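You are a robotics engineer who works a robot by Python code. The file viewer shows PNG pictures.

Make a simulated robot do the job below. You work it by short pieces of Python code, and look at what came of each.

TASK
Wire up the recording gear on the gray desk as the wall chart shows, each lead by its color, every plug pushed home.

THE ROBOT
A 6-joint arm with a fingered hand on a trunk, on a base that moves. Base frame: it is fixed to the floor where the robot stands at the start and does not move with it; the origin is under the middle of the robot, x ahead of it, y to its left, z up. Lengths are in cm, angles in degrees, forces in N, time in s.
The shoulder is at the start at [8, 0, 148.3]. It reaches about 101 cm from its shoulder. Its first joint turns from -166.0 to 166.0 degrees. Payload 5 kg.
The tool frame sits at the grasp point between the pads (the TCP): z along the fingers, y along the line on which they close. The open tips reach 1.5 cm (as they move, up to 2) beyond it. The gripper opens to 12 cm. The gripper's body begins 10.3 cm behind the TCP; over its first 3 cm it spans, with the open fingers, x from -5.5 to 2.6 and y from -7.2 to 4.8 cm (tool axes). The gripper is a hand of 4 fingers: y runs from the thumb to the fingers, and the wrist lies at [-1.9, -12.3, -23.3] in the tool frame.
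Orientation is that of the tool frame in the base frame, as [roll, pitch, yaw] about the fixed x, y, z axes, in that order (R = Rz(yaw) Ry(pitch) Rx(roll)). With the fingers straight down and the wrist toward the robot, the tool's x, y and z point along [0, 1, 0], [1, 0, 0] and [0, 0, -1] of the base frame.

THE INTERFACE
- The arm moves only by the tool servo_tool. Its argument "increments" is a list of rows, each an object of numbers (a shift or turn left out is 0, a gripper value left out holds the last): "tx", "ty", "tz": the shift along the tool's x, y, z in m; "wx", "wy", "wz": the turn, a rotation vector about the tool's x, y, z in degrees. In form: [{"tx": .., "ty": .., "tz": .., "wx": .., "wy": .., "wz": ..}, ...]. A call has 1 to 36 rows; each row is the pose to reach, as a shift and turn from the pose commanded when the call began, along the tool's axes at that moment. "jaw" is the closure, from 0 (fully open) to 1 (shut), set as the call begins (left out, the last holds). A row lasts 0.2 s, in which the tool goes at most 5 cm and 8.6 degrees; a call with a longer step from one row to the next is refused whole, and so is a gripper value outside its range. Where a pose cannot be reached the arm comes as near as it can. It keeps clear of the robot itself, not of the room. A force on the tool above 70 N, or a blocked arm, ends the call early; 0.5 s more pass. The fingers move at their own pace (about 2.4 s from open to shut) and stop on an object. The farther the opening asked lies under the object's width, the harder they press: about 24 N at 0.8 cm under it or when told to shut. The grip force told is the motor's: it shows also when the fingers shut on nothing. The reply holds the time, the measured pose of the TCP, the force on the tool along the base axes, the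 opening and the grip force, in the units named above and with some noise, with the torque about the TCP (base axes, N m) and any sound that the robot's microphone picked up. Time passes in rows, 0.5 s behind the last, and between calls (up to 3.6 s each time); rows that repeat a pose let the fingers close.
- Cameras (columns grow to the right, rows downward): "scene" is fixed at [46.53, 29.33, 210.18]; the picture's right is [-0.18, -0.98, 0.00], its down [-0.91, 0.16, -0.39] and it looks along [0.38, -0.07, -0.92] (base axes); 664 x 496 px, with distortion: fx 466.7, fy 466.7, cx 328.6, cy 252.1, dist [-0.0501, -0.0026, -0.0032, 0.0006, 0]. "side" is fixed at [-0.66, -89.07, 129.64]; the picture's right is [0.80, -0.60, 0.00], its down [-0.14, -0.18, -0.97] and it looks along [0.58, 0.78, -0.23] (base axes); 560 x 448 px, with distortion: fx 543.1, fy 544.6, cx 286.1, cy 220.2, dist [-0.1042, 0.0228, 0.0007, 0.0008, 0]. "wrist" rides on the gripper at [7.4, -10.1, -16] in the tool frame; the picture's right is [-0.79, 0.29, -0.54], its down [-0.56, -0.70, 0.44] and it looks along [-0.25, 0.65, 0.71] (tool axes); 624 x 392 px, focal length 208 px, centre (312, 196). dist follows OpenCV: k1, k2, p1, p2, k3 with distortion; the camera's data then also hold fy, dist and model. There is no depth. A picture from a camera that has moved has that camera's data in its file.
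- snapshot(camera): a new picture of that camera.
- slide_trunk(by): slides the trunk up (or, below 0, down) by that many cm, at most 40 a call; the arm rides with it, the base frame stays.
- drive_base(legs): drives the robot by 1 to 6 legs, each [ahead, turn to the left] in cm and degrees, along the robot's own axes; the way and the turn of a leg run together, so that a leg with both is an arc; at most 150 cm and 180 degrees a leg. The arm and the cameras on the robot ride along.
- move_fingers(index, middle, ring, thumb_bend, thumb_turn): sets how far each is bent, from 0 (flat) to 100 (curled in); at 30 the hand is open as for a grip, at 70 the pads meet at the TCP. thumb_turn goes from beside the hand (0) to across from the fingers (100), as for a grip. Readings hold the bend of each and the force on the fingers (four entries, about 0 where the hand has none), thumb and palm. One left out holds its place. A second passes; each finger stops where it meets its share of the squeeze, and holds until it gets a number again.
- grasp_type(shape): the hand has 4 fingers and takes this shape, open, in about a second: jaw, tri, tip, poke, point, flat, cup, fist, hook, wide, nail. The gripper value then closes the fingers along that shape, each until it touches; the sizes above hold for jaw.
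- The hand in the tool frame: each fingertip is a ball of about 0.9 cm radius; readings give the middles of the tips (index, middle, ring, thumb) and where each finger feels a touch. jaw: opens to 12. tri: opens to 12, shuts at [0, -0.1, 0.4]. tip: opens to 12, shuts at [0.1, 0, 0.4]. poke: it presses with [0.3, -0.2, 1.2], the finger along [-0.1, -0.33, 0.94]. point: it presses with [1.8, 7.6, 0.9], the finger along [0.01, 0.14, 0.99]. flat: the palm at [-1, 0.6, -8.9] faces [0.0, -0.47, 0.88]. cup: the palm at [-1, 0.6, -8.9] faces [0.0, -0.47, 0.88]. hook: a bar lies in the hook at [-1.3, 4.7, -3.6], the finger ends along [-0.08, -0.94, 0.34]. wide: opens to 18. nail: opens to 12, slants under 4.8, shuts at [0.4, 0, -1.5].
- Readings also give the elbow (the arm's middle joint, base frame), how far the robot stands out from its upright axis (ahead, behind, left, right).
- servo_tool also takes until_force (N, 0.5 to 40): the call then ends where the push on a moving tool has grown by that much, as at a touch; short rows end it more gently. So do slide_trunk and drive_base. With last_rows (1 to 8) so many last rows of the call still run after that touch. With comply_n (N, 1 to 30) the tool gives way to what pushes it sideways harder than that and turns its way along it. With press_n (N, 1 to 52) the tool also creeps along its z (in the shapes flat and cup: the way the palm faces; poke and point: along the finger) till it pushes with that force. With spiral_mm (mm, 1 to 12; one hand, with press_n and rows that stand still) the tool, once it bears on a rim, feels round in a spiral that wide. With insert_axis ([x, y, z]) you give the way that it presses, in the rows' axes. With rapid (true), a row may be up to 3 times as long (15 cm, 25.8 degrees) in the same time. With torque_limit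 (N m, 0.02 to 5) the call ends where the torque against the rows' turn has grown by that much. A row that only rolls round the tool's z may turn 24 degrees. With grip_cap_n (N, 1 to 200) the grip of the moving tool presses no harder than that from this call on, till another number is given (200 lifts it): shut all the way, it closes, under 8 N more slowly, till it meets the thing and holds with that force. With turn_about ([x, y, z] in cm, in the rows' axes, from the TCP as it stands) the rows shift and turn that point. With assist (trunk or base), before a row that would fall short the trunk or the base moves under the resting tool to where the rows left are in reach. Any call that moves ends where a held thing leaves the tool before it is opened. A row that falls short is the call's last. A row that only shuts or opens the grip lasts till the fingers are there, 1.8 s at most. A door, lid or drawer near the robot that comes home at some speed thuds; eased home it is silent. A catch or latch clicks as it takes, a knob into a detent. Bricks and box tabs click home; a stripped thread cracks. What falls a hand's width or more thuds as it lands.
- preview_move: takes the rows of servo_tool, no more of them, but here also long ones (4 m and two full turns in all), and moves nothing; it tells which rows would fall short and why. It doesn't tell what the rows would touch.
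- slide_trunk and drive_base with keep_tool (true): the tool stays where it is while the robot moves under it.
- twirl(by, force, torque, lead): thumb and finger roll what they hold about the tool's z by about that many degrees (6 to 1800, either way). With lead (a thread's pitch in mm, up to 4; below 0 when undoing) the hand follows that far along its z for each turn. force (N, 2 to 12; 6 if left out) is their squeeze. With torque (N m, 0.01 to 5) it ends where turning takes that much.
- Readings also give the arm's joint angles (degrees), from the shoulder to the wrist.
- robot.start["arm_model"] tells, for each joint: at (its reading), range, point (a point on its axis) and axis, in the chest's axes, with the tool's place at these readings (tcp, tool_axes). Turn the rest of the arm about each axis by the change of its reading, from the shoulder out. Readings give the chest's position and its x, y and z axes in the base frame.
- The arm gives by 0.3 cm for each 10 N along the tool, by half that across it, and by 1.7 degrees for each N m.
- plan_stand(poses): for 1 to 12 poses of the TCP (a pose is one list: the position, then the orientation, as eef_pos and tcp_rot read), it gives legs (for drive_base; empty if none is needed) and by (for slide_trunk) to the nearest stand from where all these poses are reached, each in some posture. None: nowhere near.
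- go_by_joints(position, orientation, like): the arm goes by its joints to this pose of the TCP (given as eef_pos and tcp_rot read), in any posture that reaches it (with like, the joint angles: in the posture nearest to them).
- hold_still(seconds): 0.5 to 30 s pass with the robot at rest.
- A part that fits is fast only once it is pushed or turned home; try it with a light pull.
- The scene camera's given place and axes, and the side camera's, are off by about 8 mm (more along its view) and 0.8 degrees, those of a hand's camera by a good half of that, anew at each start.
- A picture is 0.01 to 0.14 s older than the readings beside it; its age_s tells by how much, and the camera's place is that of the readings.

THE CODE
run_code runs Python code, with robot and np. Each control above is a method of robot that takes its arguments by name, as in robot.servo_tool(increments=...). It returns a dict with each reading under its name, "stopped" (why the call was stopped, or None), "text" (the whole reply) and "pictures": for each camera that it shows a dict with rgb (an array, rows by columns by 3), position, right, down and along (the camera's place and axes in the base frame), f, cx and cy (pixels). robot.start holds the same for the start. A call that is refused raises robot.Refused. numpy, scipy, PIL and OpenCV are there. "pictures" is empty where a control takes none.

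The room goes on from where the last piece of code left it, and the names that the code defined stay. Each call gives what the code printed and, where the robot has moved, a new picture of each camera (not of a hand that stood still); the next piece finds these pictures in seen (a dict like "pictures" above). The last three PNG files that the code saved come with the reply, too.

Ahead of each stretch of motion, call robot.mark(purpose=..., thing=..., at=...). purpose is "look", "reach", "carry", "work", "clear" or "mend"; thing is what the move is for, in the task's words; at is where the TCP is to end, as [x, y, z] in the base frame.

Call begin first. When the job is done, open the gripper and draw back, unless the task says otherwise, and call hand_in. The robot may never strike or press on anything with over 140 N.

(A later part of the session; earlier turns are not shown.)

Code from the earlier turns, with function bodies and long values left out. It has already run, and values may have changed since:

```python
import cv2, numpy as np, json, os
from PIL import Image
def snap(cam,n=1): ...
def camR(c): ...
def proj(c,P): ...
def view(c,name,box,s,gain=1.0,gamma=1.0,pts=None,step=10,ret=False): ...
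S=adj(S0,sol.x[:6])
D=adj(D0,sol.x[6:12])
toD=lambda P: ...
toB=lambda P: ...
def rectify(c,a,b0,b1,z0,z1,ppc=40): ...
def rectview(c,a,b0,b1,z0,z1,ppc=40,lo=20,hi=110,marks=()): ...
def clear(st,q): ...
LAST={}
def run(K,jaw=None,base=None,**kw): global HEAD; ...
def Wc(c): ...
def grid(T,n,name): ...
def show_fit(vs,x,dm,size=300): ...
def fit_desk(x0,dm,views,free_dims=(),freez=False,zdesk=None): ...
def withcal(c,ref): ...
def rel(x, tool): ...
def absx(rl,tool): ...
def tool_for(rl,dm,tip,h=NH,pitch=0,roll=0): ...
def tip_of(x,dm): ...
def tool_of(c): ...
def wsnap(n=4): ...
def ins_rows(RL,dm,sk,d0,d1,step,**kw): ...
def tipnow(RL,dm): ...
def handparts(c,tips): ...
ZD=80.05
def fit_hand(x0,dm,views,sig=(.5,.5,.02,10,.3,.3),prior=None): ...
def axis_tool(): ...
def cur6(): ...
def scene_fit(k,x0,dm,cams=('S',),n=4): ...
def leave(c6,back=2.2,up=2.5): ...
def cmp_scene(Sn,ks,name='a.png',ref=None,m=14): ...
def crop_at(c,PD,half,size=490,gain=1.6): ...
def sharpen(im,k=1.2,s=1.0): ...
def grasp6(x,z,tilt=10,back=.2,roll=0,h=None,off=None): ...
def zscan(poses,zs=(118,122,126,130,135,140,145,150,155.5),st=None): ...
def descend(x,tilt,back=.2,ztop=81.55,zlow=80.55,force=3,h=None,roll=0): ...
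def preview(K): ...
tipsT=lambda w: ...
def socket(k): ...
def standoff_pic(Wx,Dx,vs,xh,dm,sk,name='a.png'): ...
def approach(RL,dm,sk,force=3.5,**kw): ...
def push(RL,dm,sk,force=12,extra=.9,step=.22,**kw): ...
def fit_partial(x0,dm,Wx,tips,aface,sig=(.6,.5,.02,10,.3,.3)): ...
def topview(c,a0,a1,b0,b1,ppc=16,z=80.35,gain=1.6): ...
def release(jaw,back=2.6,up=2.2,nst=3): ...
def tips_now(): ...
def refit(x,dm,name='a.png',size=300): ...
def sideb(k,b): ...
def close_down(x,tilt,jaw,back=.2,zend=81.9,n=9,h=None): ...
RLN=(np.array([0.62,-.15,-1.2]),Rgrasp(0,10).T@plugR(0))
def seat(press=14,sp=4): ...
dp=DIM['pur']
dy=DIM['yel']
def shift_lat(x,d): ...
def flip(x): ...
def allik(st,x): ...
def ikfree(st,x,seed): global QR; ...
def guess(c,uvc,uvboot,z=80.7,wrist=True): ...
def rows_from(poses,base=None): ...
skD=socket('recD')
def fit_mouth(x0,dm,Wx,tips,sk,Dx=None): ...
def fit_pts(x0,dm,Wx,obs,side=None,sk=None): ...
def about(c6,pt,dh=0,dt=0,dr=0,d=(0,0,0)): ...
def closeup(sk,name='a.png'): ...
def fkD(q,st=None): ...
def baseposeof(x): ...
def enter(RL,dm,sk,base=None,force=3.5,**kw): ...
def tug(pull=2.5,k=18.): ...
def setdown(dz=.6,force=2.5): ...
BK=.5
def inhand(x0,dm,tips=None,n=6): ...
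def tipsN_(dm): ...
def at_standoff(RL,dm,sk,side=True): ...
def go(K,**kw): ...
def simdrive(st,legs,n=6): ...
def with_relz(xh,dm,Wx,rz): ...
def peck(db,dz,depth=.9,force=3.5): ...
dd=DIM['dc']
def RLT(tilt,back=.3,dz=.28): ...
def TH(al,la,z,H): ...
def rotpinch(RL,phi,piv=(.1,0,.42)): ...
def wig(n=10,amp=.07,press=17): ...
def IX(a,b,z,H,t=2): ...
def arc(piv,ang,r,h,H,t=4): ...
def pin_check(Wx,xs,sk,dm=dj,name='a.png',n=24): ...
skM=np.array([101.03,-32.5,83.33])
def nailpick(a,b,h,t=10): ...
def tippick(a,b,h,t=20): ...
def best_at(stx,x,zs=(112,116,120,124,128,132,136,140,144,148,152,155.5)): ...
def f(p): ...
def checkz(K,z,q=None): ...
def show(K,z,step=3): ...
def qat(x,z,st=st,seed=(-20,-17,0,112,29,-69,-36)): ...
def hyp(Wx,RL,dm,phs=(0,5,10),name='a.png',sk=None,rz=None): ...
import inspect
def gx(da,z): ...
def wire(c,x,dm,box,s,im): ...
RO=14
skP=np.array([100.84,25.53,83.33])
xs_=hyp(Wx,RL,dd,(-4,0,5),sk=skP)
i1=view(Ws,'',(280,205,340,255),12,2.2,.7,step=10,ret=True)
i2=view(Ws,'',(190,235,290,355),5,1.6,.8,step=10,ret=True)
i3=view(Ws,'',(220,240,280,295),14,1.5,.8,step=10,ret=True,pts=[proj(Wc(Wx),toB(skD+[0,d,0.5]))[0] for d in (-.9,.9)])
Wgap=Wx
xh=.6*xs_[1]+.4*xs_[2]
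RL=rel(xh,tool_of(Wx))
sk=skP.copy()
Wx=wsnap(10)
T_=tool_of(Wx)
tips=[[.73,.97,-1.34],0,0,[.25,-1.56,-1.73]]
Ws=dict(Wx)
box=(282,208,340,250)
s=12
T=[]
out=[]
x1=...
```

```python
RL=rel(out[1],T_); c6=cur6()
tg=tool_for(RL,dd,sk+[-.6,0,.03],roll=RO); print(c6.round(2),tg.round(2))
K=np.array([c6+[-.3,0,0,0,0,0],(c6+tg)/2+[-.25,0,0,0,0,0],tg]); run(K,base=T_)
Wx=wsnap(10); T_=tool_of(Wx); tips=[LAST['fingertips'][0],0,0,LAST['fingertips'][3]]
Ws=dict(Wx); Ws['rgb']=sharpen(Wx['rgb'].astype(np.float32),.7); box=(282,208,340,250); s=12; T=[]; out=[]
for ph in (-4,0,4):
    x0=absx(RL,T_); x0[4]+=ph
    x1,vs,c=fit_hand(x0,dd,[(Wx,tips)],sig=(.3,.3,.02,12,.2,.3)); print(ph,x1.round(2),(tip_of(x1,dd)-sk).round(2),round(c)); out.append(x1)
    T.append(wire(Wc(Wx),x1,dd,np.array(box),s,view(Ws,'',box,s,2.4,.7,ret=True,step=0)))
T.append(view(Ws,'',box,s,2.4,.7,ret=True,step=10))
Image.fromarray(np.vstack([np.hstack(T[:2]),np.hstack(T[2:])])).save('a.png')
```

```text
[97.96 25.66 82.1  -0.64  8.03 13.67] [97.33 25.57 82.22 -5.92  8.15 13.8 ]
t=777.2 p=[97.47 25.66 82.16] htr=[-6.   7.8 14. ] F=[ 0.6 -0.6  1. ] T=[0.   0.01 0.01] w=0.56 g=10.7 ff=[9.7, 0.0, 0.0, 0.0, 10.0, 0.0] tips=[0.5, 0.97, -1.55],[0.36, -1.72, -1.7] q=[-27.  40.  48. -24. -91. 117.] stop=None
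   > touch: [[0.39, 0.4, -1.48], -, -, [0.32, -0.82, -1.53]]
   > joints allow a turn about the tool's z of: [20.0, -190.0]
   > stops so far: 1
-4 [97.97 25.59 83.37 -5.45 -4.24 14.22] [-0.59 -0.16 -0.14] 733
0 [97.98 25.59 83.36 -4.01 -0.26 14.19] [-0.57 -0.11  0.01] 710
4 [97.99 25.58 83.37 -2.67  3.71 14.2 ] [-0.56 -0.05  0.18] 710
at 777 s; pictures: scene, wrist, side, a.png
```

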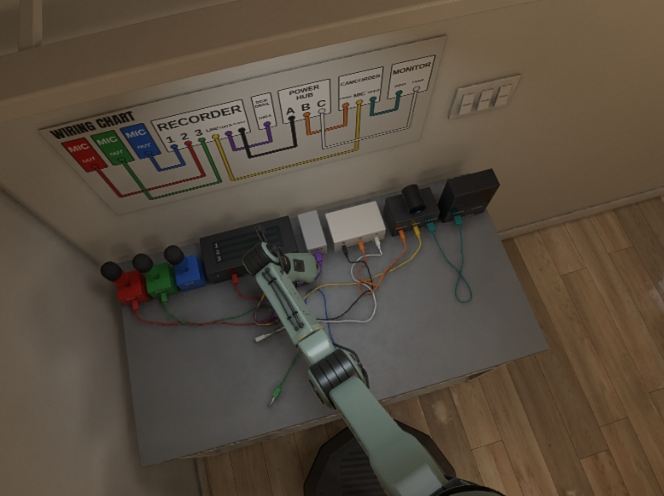

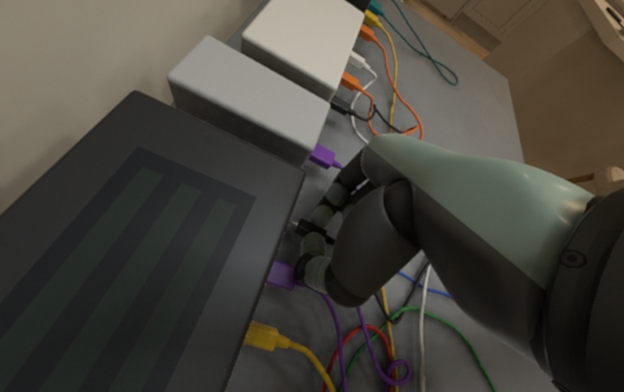

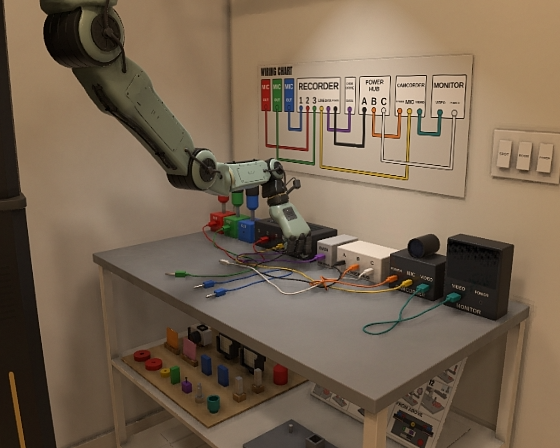

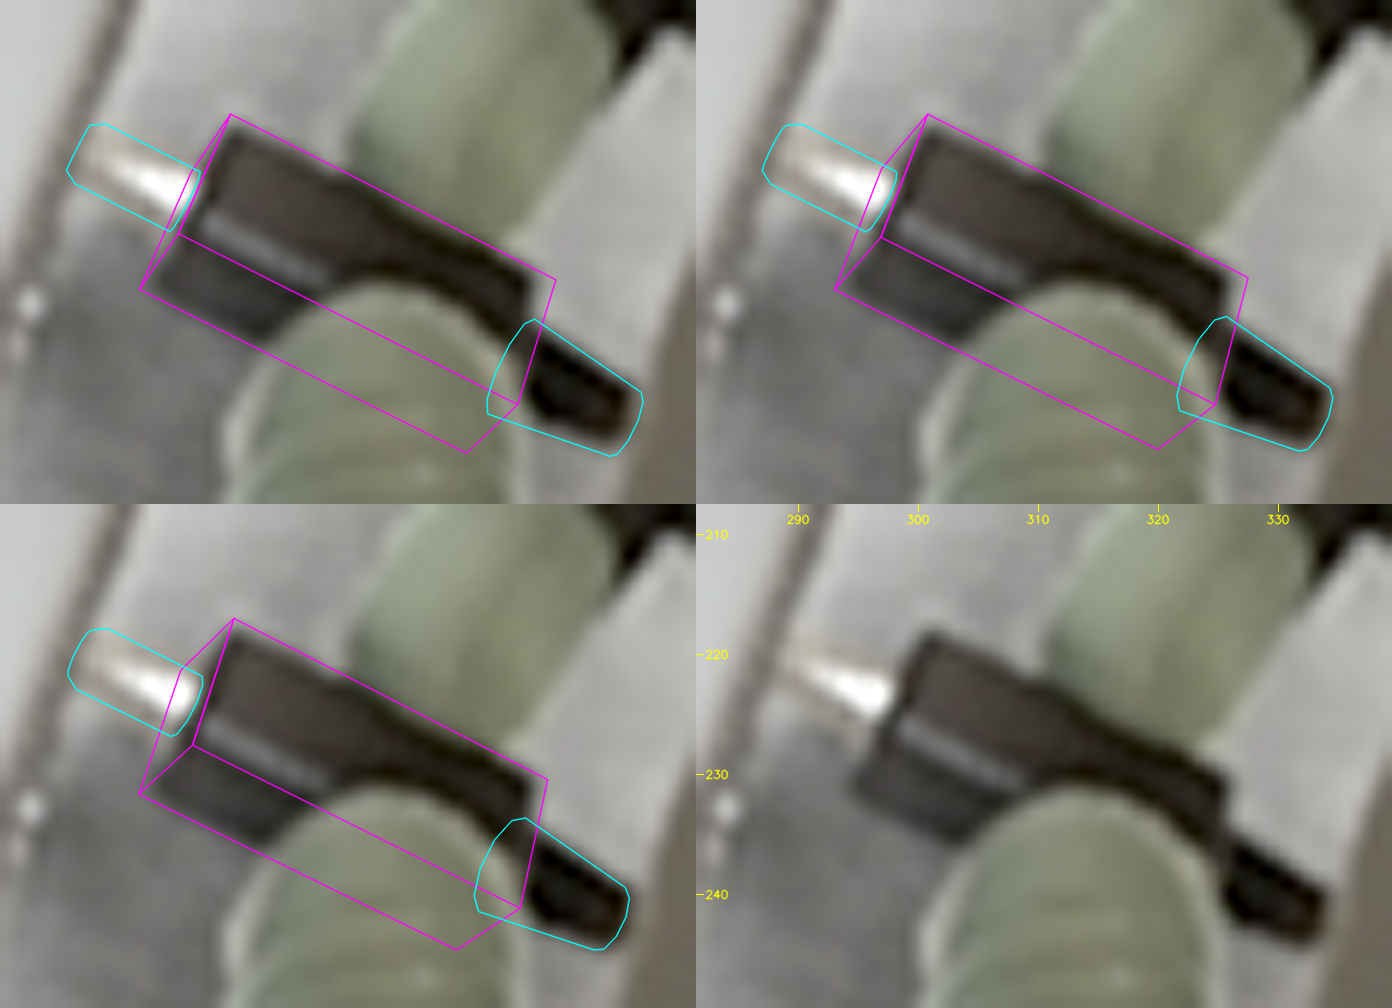

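```python
xh=.75*out[1]+.25*out[2]; RL=rel(xh,T_); sk=skP.copy(); sk[2]=83.33
enter(RL,dd,sk,base=T_,roll=RO)
Wx=wsnap(10); T_=tool_of(Wx); tips=[LAST['fingertips'][0],0,0,LAST['fingertips'][3]]
x1,vs,c=fit_hand(absx(RL,T_),dd,[(Wx,tips)],sig=(.3,.3,.02,12,.2,.3)); print(x1.round(2),(tip_of(x1,dd)-sk).round(2),(tip_of(absx(RL,T_),dd)-sk).round(2))
Ws=dict(Wx); Ws['rgb']=sharpen(Wx['rgb'].astype(np.float32),.7)
Image.fromarray(np.hstack([wire(Wc(Wx),x1,dd,np.array(box),s,view(Ws,'',box,s,2.4,.7,ret=True,step=0)),view(Ws,'',box,s,2.4,.7,ret=True,step=10)])).save('a.png')
```

```text
rows 14 maxerr 0.0 margins [137.  81.  40. 140.  24.  56.] clear 9.6 qend [-26.  43.  42. -24. -87. 113.]
t=779.8 p=[98.05 25.53 82.14] htr=[-2.3  7.1 13.5] F=[-0.2 -0.5 -0.3] T=[ 0.04  0.02 -0.03] w=0.56 g=15.9 ff=[12.8, 0.1, 0.1, 0.1, 13.1, 0.0] tips=[0.5, 0.97, -1.55],[0.32, -1.5, -1.7] q=[-27.  41.  46. -24. -89. 113.] stop=stopped in row 11: the force on the tool changed by as much as was asked; the commanded pose now lies on the row's line, as far along as the tool got
   > touch: [[0.26, 0.42, -1.25], -, -, [0.17, -0.77, -1.34]]
   > joints allow a turn about the tool's z of: [20.0, -180.0]
   > stops so far: 1
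   > stopped in row 11: the force on the tool changed by as much as was asked; the commanded pose now lies on the row's line, as far along as the tool got
tip-sk [ 0.09  0.01 -0.05]
[9.864e+01 2.545e+01 8.329e+01 2.540e+00 8.000e-02 1.378e+01] [ 0.1   0.03 -0.03] [ 0.03 -0.08 -0.04]
at 780 s; pictures: scene, wrist, side, a.png
```

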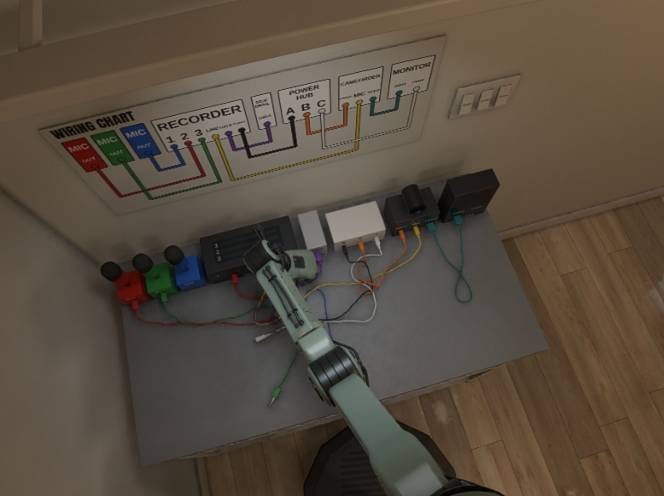

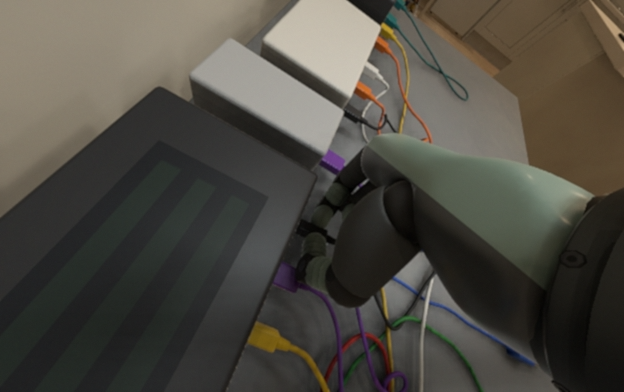

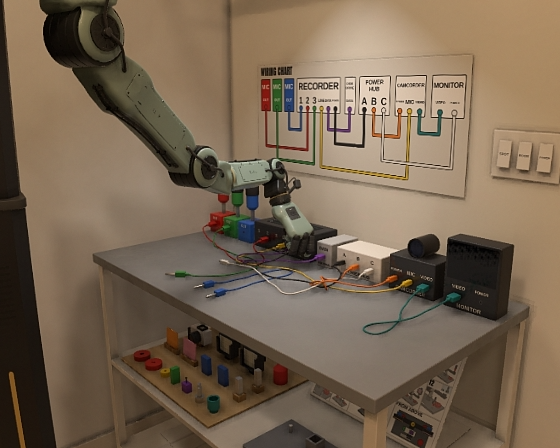

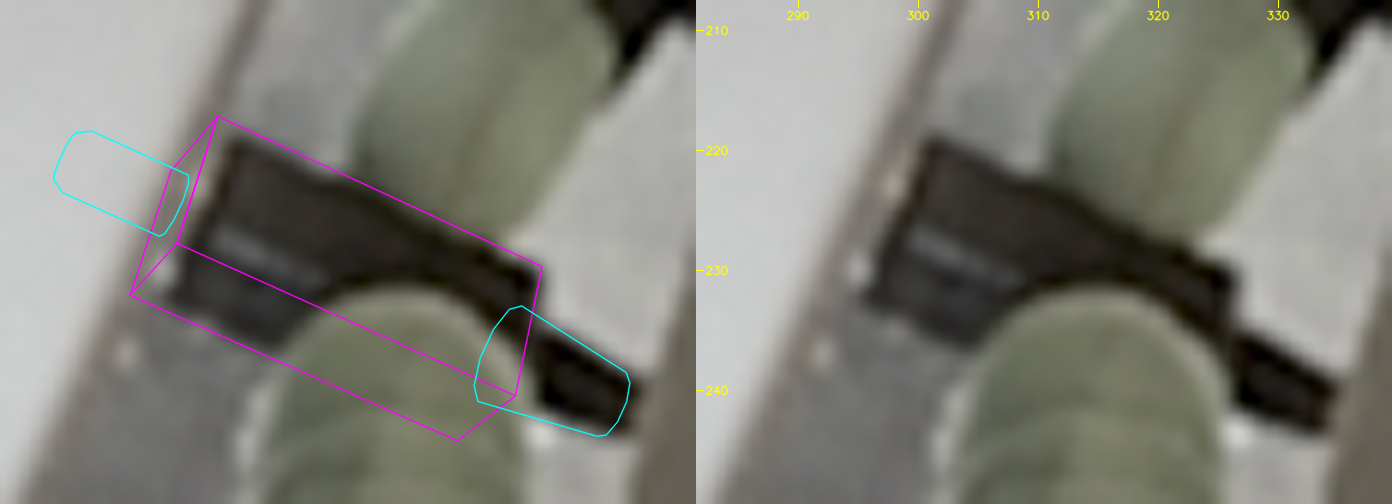

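```python
T=[]
P=toB(skP)
for k,v in list(globals().items()):
    if isinstance(v,dict) and 'rgb' in v and v['rgb'].shape[1]==624 and k not in ('Ws','_','c','cc','c2'):
        cc_=Wc(v); q=(P-cc_['position'])@camR(cc_).T
        if q[2]>0:
            u=proj(cc_,P)[0]; pd=toD(cc_['position'])
            if 0<u[0]<624 and 0<u[1]<392 and pd[0]<96: print(k,u.round(0),pd.round(0),np.linalg.norm(pd-skP).round(0))
# the purple plug as it sits now
xp=np.array([100.84-1.36-.1,29.76,83.33,0,0,0.]); x1,vs,c=fit_hand(xp,dp,[(Wgap,None)],sig=(.5,.5,.02,5,.3,.3)); print('purple',x1.round(2))
xp=np.array([100.82-1.41,33.92,83.33,0,0,0.]); x2,vs2,c=fit_hand(xp,dy,[(Wgap,None)],sig=(.5,.5,.02,5,.3,.3)); print('yellow',x2.round(2))
grid(show_fit(vs,x1,dp,400)+show_fit(vs2,x2,dy,400),2,'a.png')
```

```text
W [99. 10.] [ 49. -21. 125.] 81.0
W2 [188. 156.] [ 79.   4. 126.] 52.0
W3 [112. 135.] [ 79.  19. 105.] 31.0
W4 [118. 134.] [ 76.  17. 102.] 32.0
W5 [101. 115.] [76. 17. 99.] 31.0
W6 [101. 114.] [76. 17. 99.] 31.0
W7 [122. 146.] [ 76.  17. 103.] 33.0
Wa [114.  53.] [75. 23. 98.] 30.0
Wb [235.  56.] [ 66.  21. 100.] 39.0
Wc_ [368.  82.] [56.  6. 99.] 51.0
Wm [400. 114.] [ 77. -19.  98.] 52.0
Wweave [280. 142.] [ 82.  44. 105.] 34.0
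purple [ 9.931e+01  2.982e+01  8.332e+01 -3.600e-01 -0.000e+00  3.000e-02]
yellow [99.58 33.94 84.24 -0.36 -0.24 -0.79]
at 780 s; pictures: a.png
```

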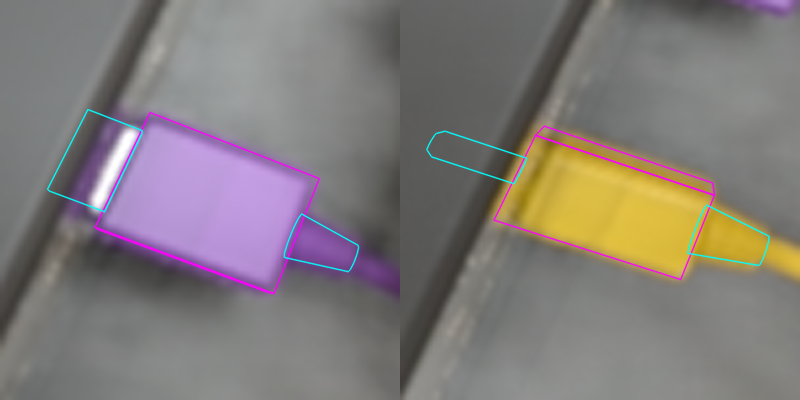

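```python
T=[]
for k in ('W3','W4','W5','W7','Wa','Wweave'):
    im=rectify(Wc(globals()[k]),100.83,36,23,81.5,85.5,50); g=im.mean(-1); lo,hi=np.percentile(g,1),np.percentile(g,97)
    T.append(rectview(Wc(globals()[k]),100.83,36,23,81.5,85.5,ppc=50,lo=lo-3,hi=hi+10,marks=[(25.53,83.33),(29.76,83.33),(33.92,83.33)]))
Image.fromarray(np.vstack([np.hstack(T[i:i+2]) for i in (0,2,4)])).save('a.png')
print([ (k,socket(k).round(2)) for k in ('rec1','rec2','rec3','recL','recD','recP')])
```

```text
[('rec1', array([100.78,  47.21,  83.33])), ('rec2', array([100.79,  42.94,  83.33])), ('rec3', array([100.8 ,  38.37,  83.33])), ('recL', array([100.82,  33.97,  83.33])), ('recD', array([100.83,  29.76,  83.33])), ('recP', array([100.85,  25.56,  83.33]))]
at 780 s; pictures: a.png
```

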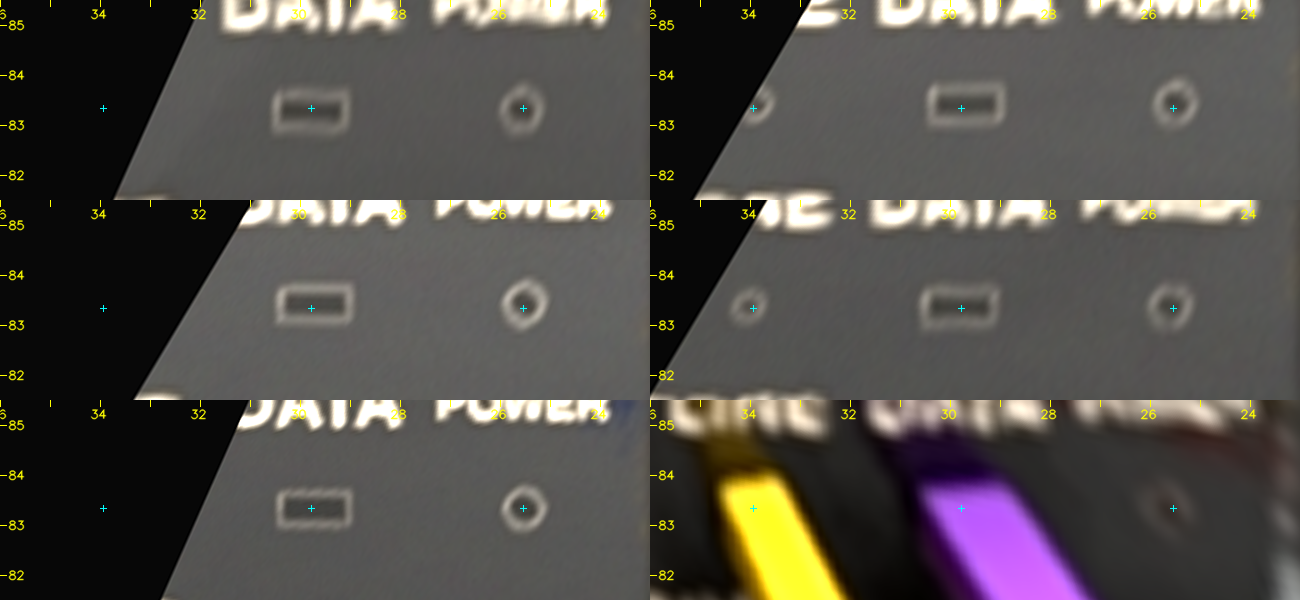

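```python
def planeview(c,a0,a1,b0,b1,z,ppc=80,gain=2.2):
    As=np.arange(a1,a0,-1/ppc); Bs=np.arange(b1,b0,-1/ppc); B,A=np.meshgrid(Bs,As)
    uv=proj(c,toB(np.c_[A.ravel(),B.ravel(),np.full(A.size,z)])).astype(np.float32)
    im=cv2.remap(sharpen(c['rgb'].astype(np.float32),.5),uv[:,0].reshape(A.shape),uv[:,1].reshape(A.shape),cv2.INTER_CUBIC)
    im=np.ascontiguousarray((255*(np.clip(im*gain,0,255)/255)**.75).astype(np.uint8))
    for b in np.arange(np.ceil(b0*2)/2,b1,.5):
        x=int((b1-b)*ppc); cv2.line(im,(x,0),(x,10 if b%1==0 else 5),(255,255,0),1)
        if b%1==0: cv2.putText(im,str(int(b)),(x-9,22),0,.45,(255,255,0),1,cv2.LINE_AA)
    for a in np.arange(np.ceil(a0*2)/2,a1,.5):
        y=int((a1-a)*ppc); cv2.line(im,(0,y),(10 if a%1==0 else 5,y),(255,255,0),1)
        if a%1==0: cv2.putText(im,str(int(a)),(12,y+4),0,.45,(255,255,0),1,cv2.LINE_AA)
    return im
Image.fromarray(np.vstack([planeview(Wc(Wx),95,101.5,23,35.5,83.8,ppc=90),planeview(Wc(Wgap),97,101.5,23,35.5,83.8,ppc=90,gain=1.4)])).save('a.png')
```

```text
at 780 s; pictures: a.png
```

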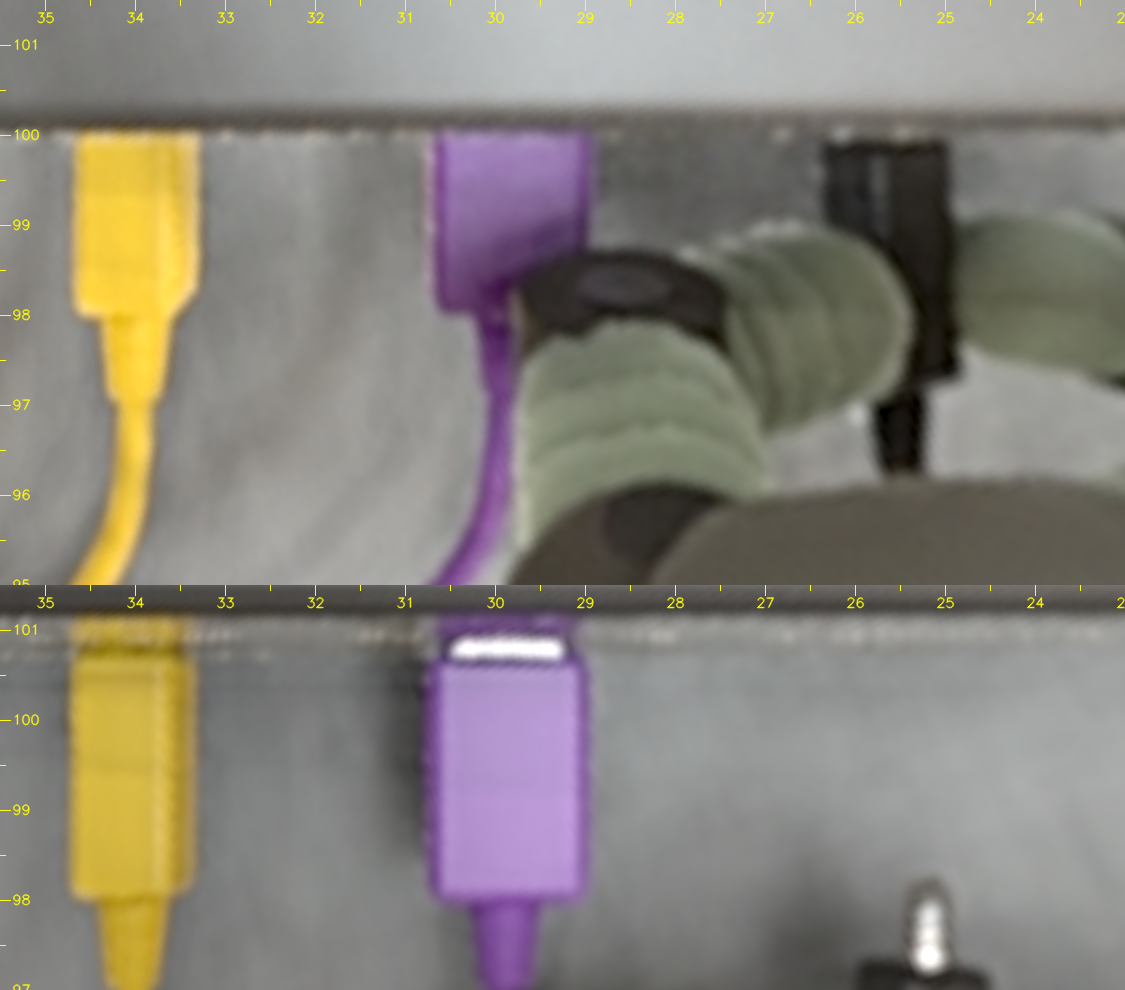

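```python
peck(.13,.14); print((tipnow(RL,dd)-sk).round(2))
Wx=wsnap(10); T_=tool_of(Wx); print((tip_of(absx(RL,T_),dd)-sk).round(2))
Image.fromarray(planeview(Wc(Wx),95,101.5,23,35.5,83.8,ppc=90)).save('a.png')
```

```text
t=782.1 p=[98.44 25.59 82.34] htr=[-2.3  7.1 13.5] F=[1.3 0.8 1.2] T=[-0.   -0.04  0.02] w=0.52 g=23.0 ff=[20.7, 0.0, 0.0, 0.0, 21.5, 0.0] tips=[0.4, 0.96, -1.44],[0.32, -1.5, -1.7] q=[-27.  42.  45. -24. -89. 113.] stop=stopped in row 9: the force on the tool changed by as much as was asked; the commanded pose now lies on the row's line, as far along as the tool got
   > touch: [[0.22, 0.41, -0.96], -, -, [0.11, -0.78, -1.17]]
   > joints allow a turn about the tool's z of: [10.0, -180.0]
   > stops so far: 1
   > stopped in row 9: the force on the tool changed by as much as was asked; the commanded pose now lies on the row's line, as far along as the tool got
[0.48 0.06 0.15]
[0.43 0.03 0.15]
at 782 s; pictures: scene, wrist, side, a.png
```

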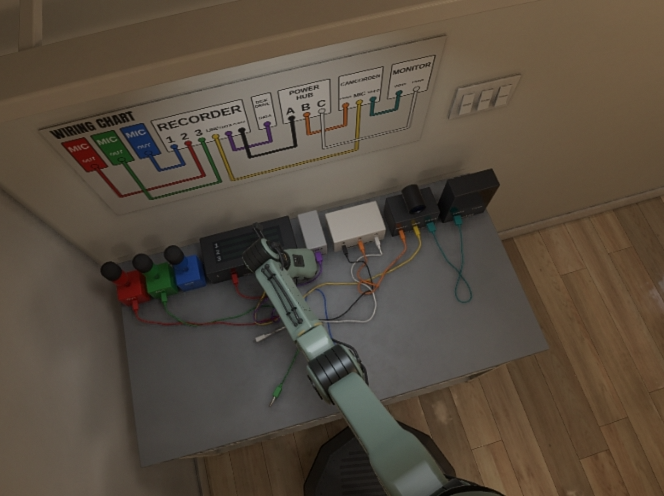

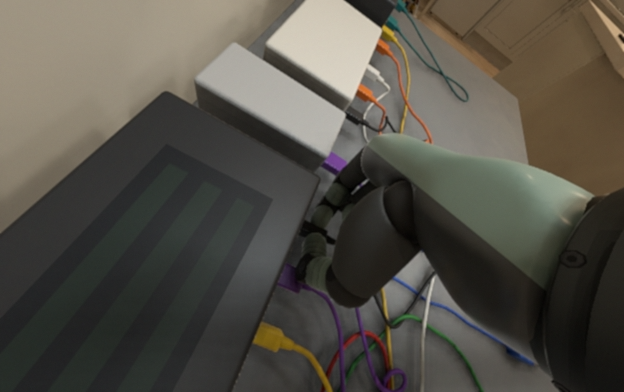

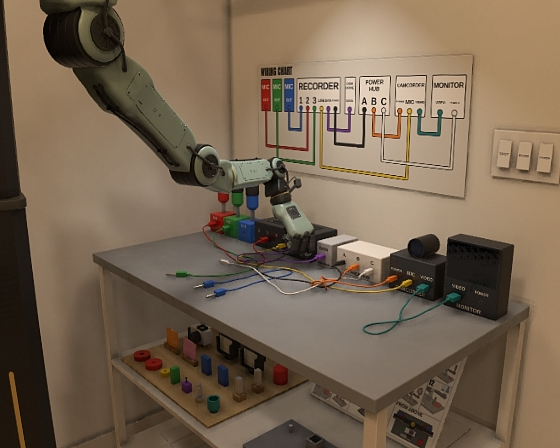

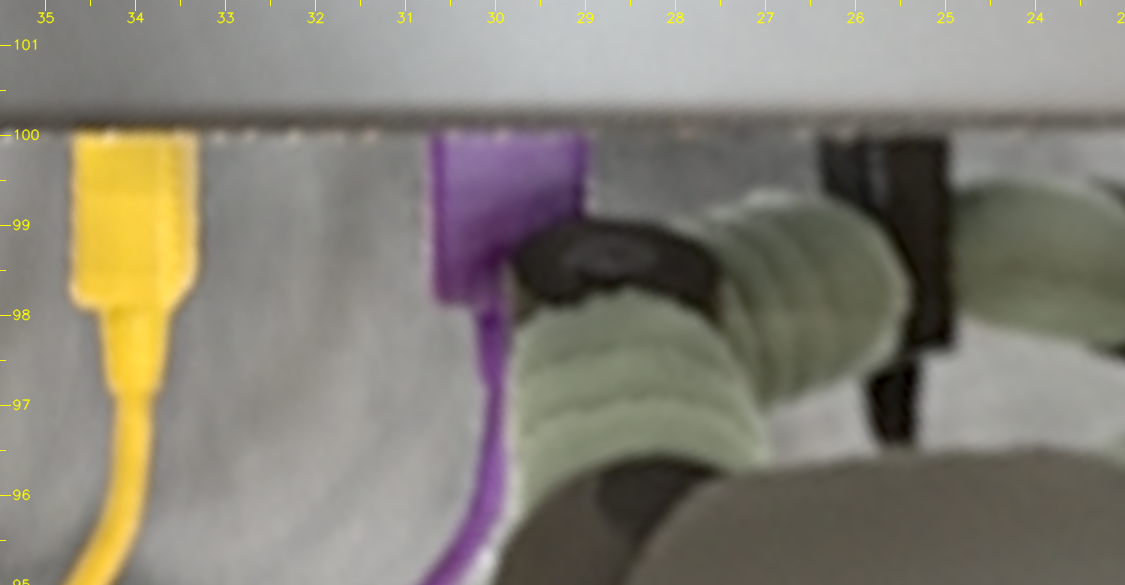

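```python
r=wig(10,.07,17); print((tipnow(RL,dd)-sk).round(2))
Wx=wsnap(10); T_=tool_of(Wx); print((tip_of(absx(RL,T_),dd)-sk).round(2))
Image.fromarray(planeview(Wc(Wx),95,101.5,23,35.5,83.8,ppc=90)).save('a.png'); Wpress=Wx
```

```text
t=784.2 p=[99.3  25.53 82.1 ] htr=[-2.6  6.8 13.5] F=[-16.1  -0.1   0.6] T=[-0.01 -0.2  -0.03] w=0.49 g=23.7 ff=[19.5, 0.0, 0.1, 0.0, 20.9, 0.0] tips=[0.57, 1.0, -1.39],[-0.07, -1.48, -1.65] q=[-26.  45.  38. -24. -86. 114.] stop=None
   > touch: [[0.21, 0.36, -1.09], -, -, [-0.08, -0.7, -1.28]]
   > joints allow a turn about the tool's z of: [10.0, -170.0]
   > heard: snap
   > stops so far: 1
[ 1.35 -0.   -0.11]
[ 1.33  0.01 -0.09]
at 784 s; pictures: scene, wrist, side, a.png
```

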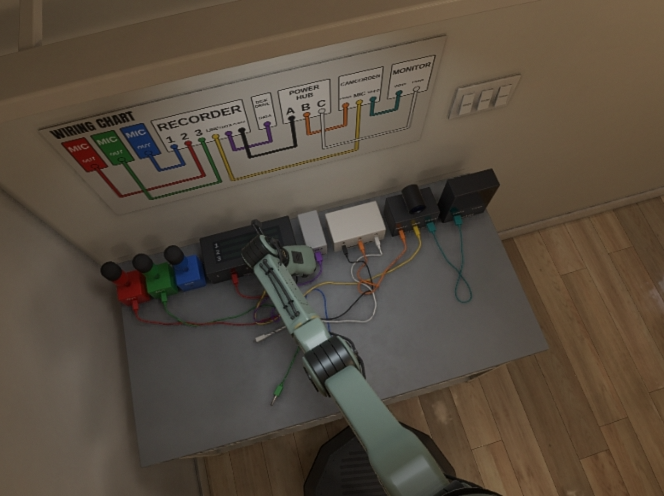

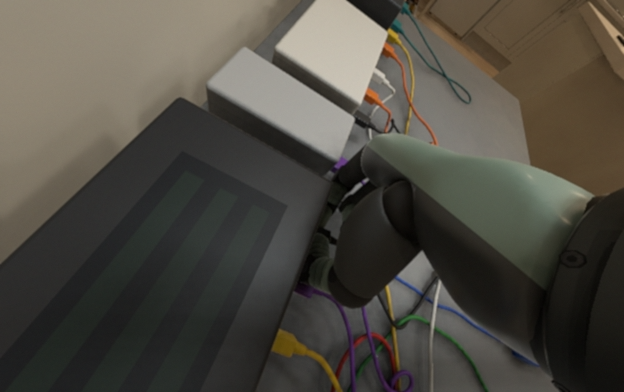

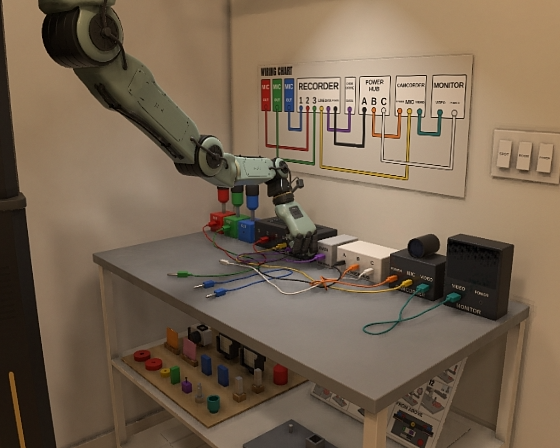

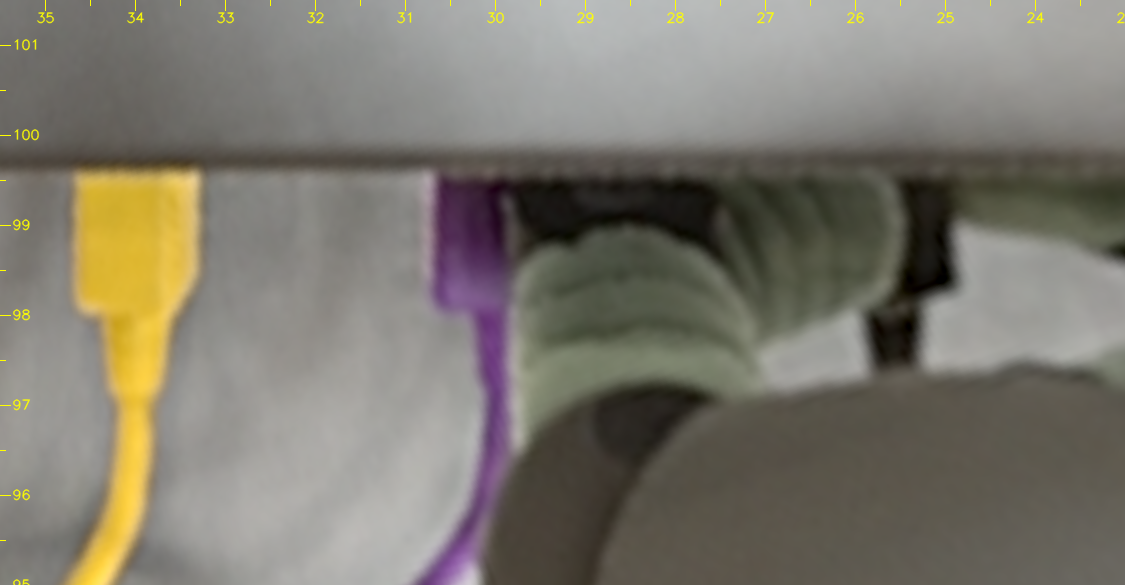

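```python
robot.mark(purpose='work',thing='black plug in recorder POWER: light pull',at=toB(cur6()[:3]-[.9,0,0]).round(1).tolist())
c6=cur6(); run(np.array([c6+[-.85*f,0,0,0,0,0] for f in (.5,1,1)]))
W1_=wsnap(10)
tug(3.0,17.)
W2_=wsnap(10)
Image.fromarray(np.vstack([planeview(Wc(w),96.5,100.5,23,35.5,83.8,ppc=90) for w in (Wpress,W1_,W2_)])).save('a.png')
```

```text
t=785.3 p=[99.26 25.67 82.22] htr=[-2.3  7.1 13.5] F=[-1.4  0.   0. ] T=[0.01 0.01 0.04] w=0.54 g=14.6 ff=[10.4, 0.1, 0.0, 0.0, 11.0, 0.0] tips=[0.48, 0.97, -1.35],[0.31, -1.57, -1.69] q=[-27.  44.  41. -24. -87. 113.] stop=None
   > touch: [[0.39, 0.37, -1.43], -, -, [0.3, -0.82, -1.5]]
   > joints allow a turn about the tool's z of: [10.0, -170.0]
   > stops so far: 1
t=786.6 p=[99.18 25.78 82.33] htr=[-2.2  7.1 13.5] F=[ 1.8  1.1 -0.1] T=[-0.03 -0.02  0.09] w=0.33 g=24.4 ff=[20.9, 0.0, 0.0, 0.0, 23.1, 0.1] tips=[0.48, 0.97, -1.35],[0.45, -1.6, -1.51] q=[-27.  44.  42. -24. -88. 113.] stop=None
   > touch: [[0.29, 0.24, -1.15], -, -, [0.39, -0.89, -1.13]]
   > joints allow a turn about the tool's z of: [10.0, -170.0]
   > stops so far: 1
at 787 s; pictures: scene, wrist, side, a.png
```

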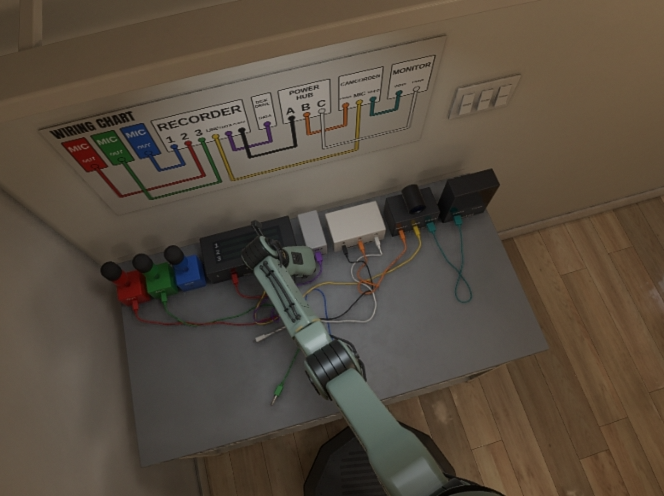

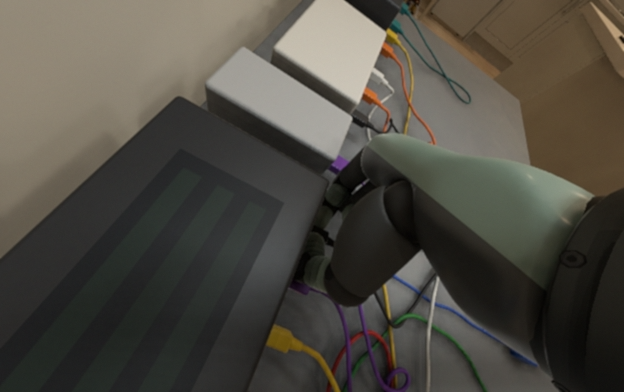

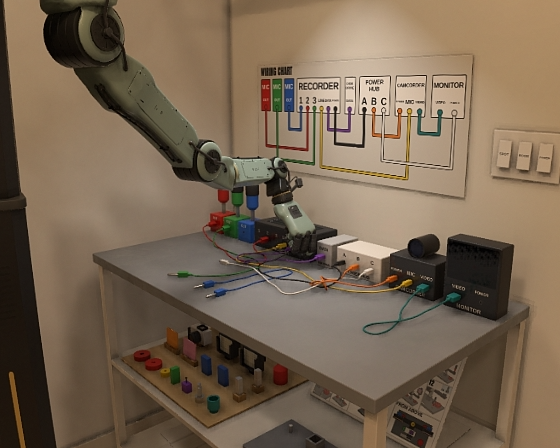

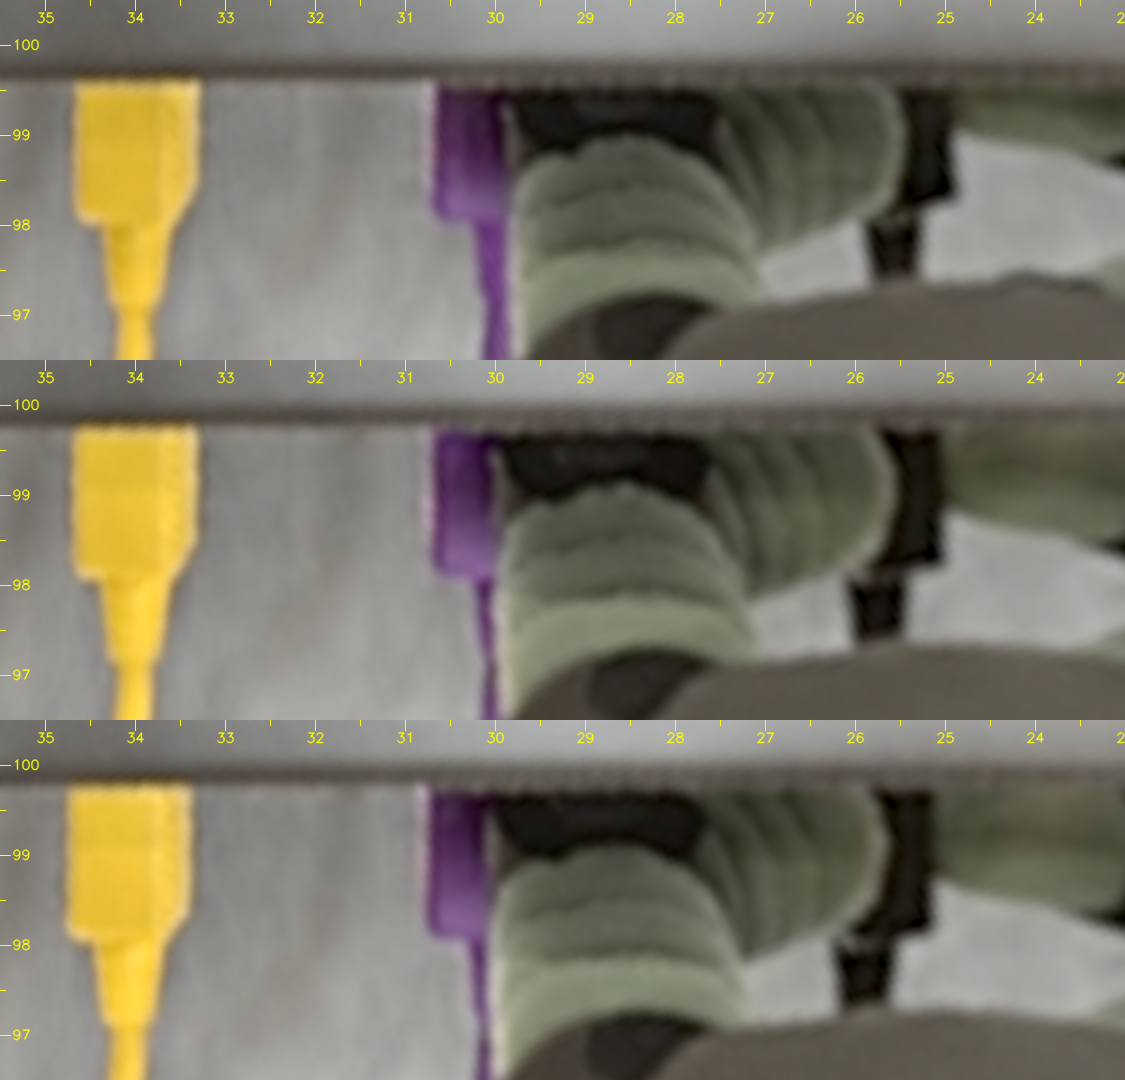

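```python
Sx=withcal(snap('scene',24),S)
Image.fromarray(topview(Sx,56,102,-6,56,ppc=18,gain=1.7)).save('b.png')
Dx=withcal(snap('side',12),D); view(Dx,'a.png',(150,220,370,320),6,1.8,.75,step=20)
Ws=dict(W2_); Ws['rgb']=sharpen(W2_['rgb'].astype(np.float32),.7); view(Ws,'c.png',(300,250,560,392),4,1.7,.8,step=20)
```

```text
at 787 s; pictures: b.png, a.png, c.png
```

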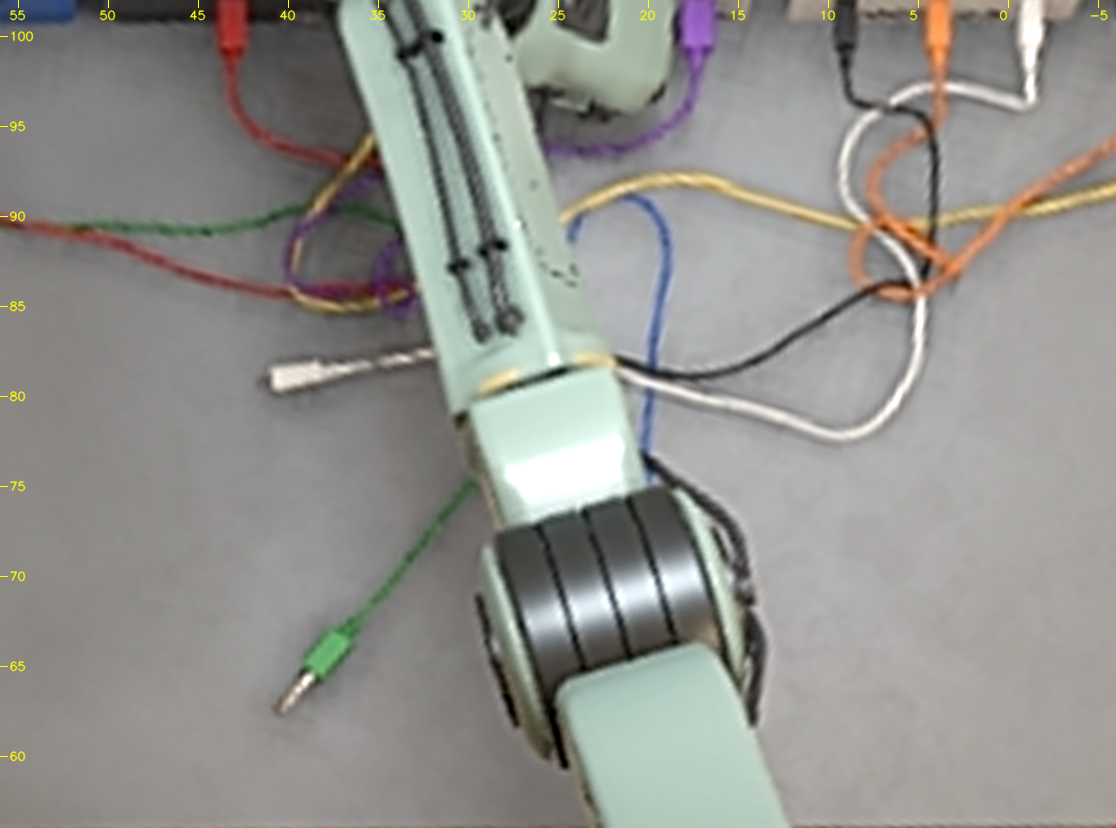

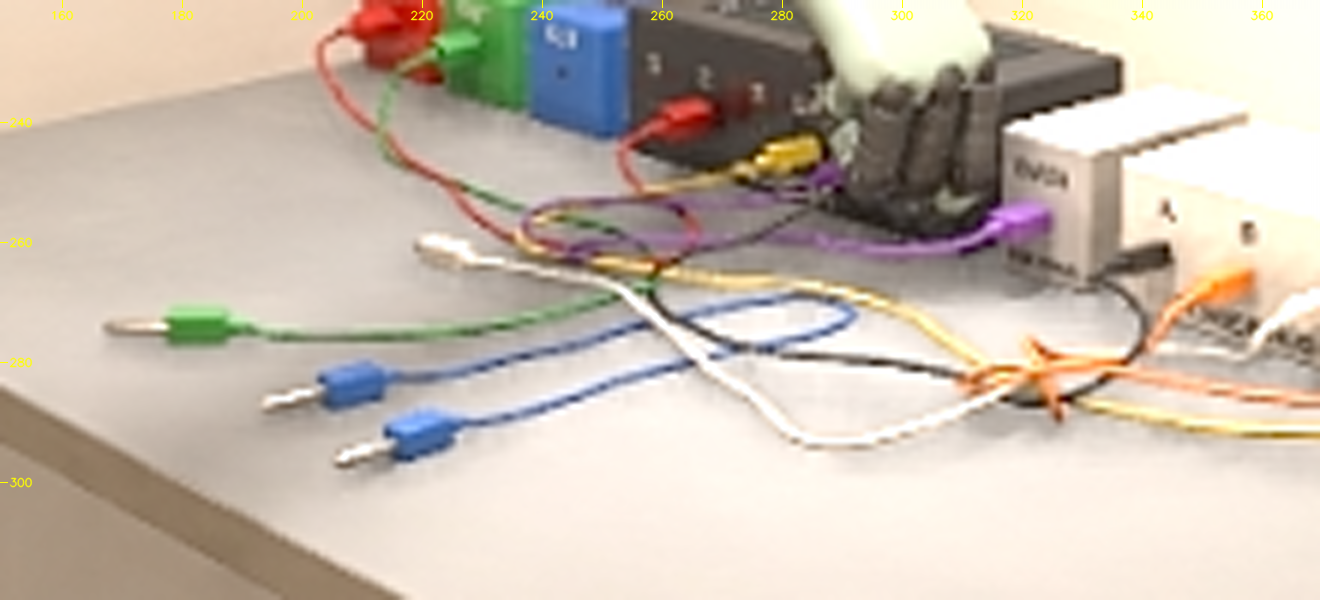

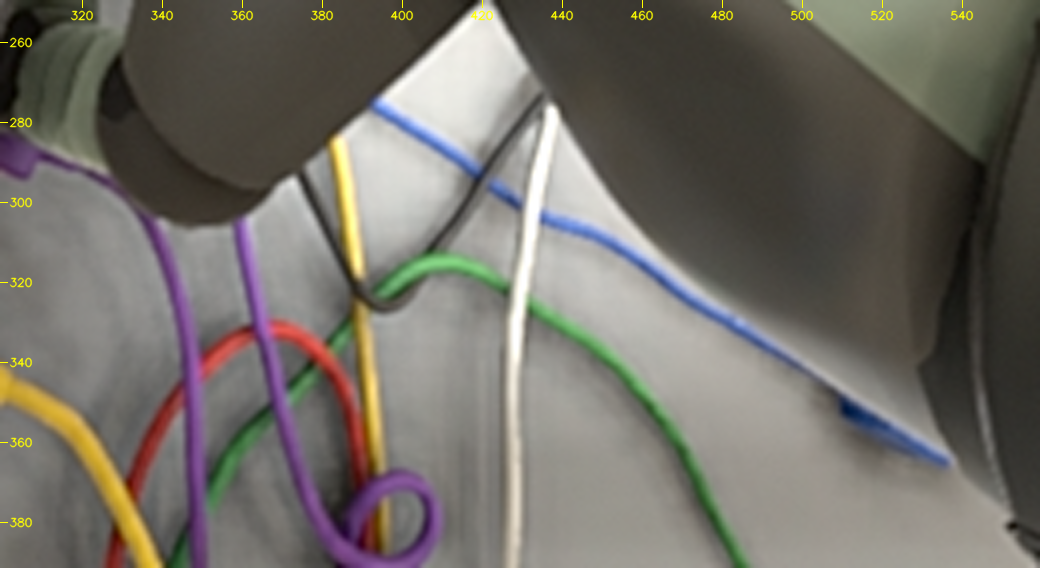

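```python
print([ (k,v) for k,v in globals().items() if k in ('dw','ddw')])
xw2,_,vs=fit_desk(np.array([81.1,39.5,80.52,99,0,0.]),dd,[(Sx,None)],zdesk=ZD); print(xw2.round(2))
RL0=(np.array([.7,-.2,-1.03]),RLN[1])
pk=grasp6(xw2,80.9,10,back=BK)
P_=[('pick',pk)]+[(f'mon r{ro}',tool_for(RL0,dd,skM+[1.2,0,0],roll=ro)) for ro in (0,5,8,12)]
zscan(P_,zs=(108,112,116,120,124,128,132,141))
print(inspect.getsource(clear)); print(LAST['trunk travel'] if 'trunk travel' in LAST else [k for k in LAST])
```

```text
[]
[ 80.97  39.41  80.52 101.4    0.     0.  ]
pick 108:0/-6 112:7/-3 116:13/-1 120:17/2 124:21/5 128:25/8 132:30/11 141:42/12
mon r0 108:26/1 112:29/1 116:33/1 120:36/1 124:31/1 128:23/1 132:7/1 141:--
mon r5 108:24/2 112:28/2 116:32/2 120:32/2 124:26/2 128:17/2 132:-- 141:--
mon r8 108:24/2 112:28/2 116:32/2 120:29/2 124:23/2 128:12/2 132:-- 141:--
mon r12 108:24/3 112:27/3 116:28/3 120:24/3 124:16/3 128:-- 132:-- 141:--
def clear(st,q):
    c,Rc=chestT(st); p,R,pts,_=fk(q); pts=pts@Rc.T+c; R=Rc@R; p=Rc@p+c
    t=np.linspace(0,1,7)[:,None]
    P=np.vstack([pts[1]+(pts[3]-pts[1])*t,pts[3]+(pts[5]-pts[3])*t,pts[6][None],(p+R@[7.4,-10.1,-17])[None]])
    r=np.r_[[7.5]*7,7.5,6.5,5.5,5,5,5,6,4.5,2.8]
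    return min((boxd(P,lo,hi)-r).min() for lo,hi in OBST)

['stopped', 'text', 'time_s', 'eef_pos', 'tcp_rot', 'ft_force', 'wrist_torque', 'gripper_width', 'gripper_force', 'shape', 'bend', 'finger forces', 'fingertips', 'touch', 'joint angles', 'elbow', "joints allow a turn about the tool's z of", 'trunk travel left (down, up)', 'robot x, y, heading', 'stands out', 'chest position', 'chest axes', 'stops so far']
at 787 s; pictures: none, as the robot has not moved
```

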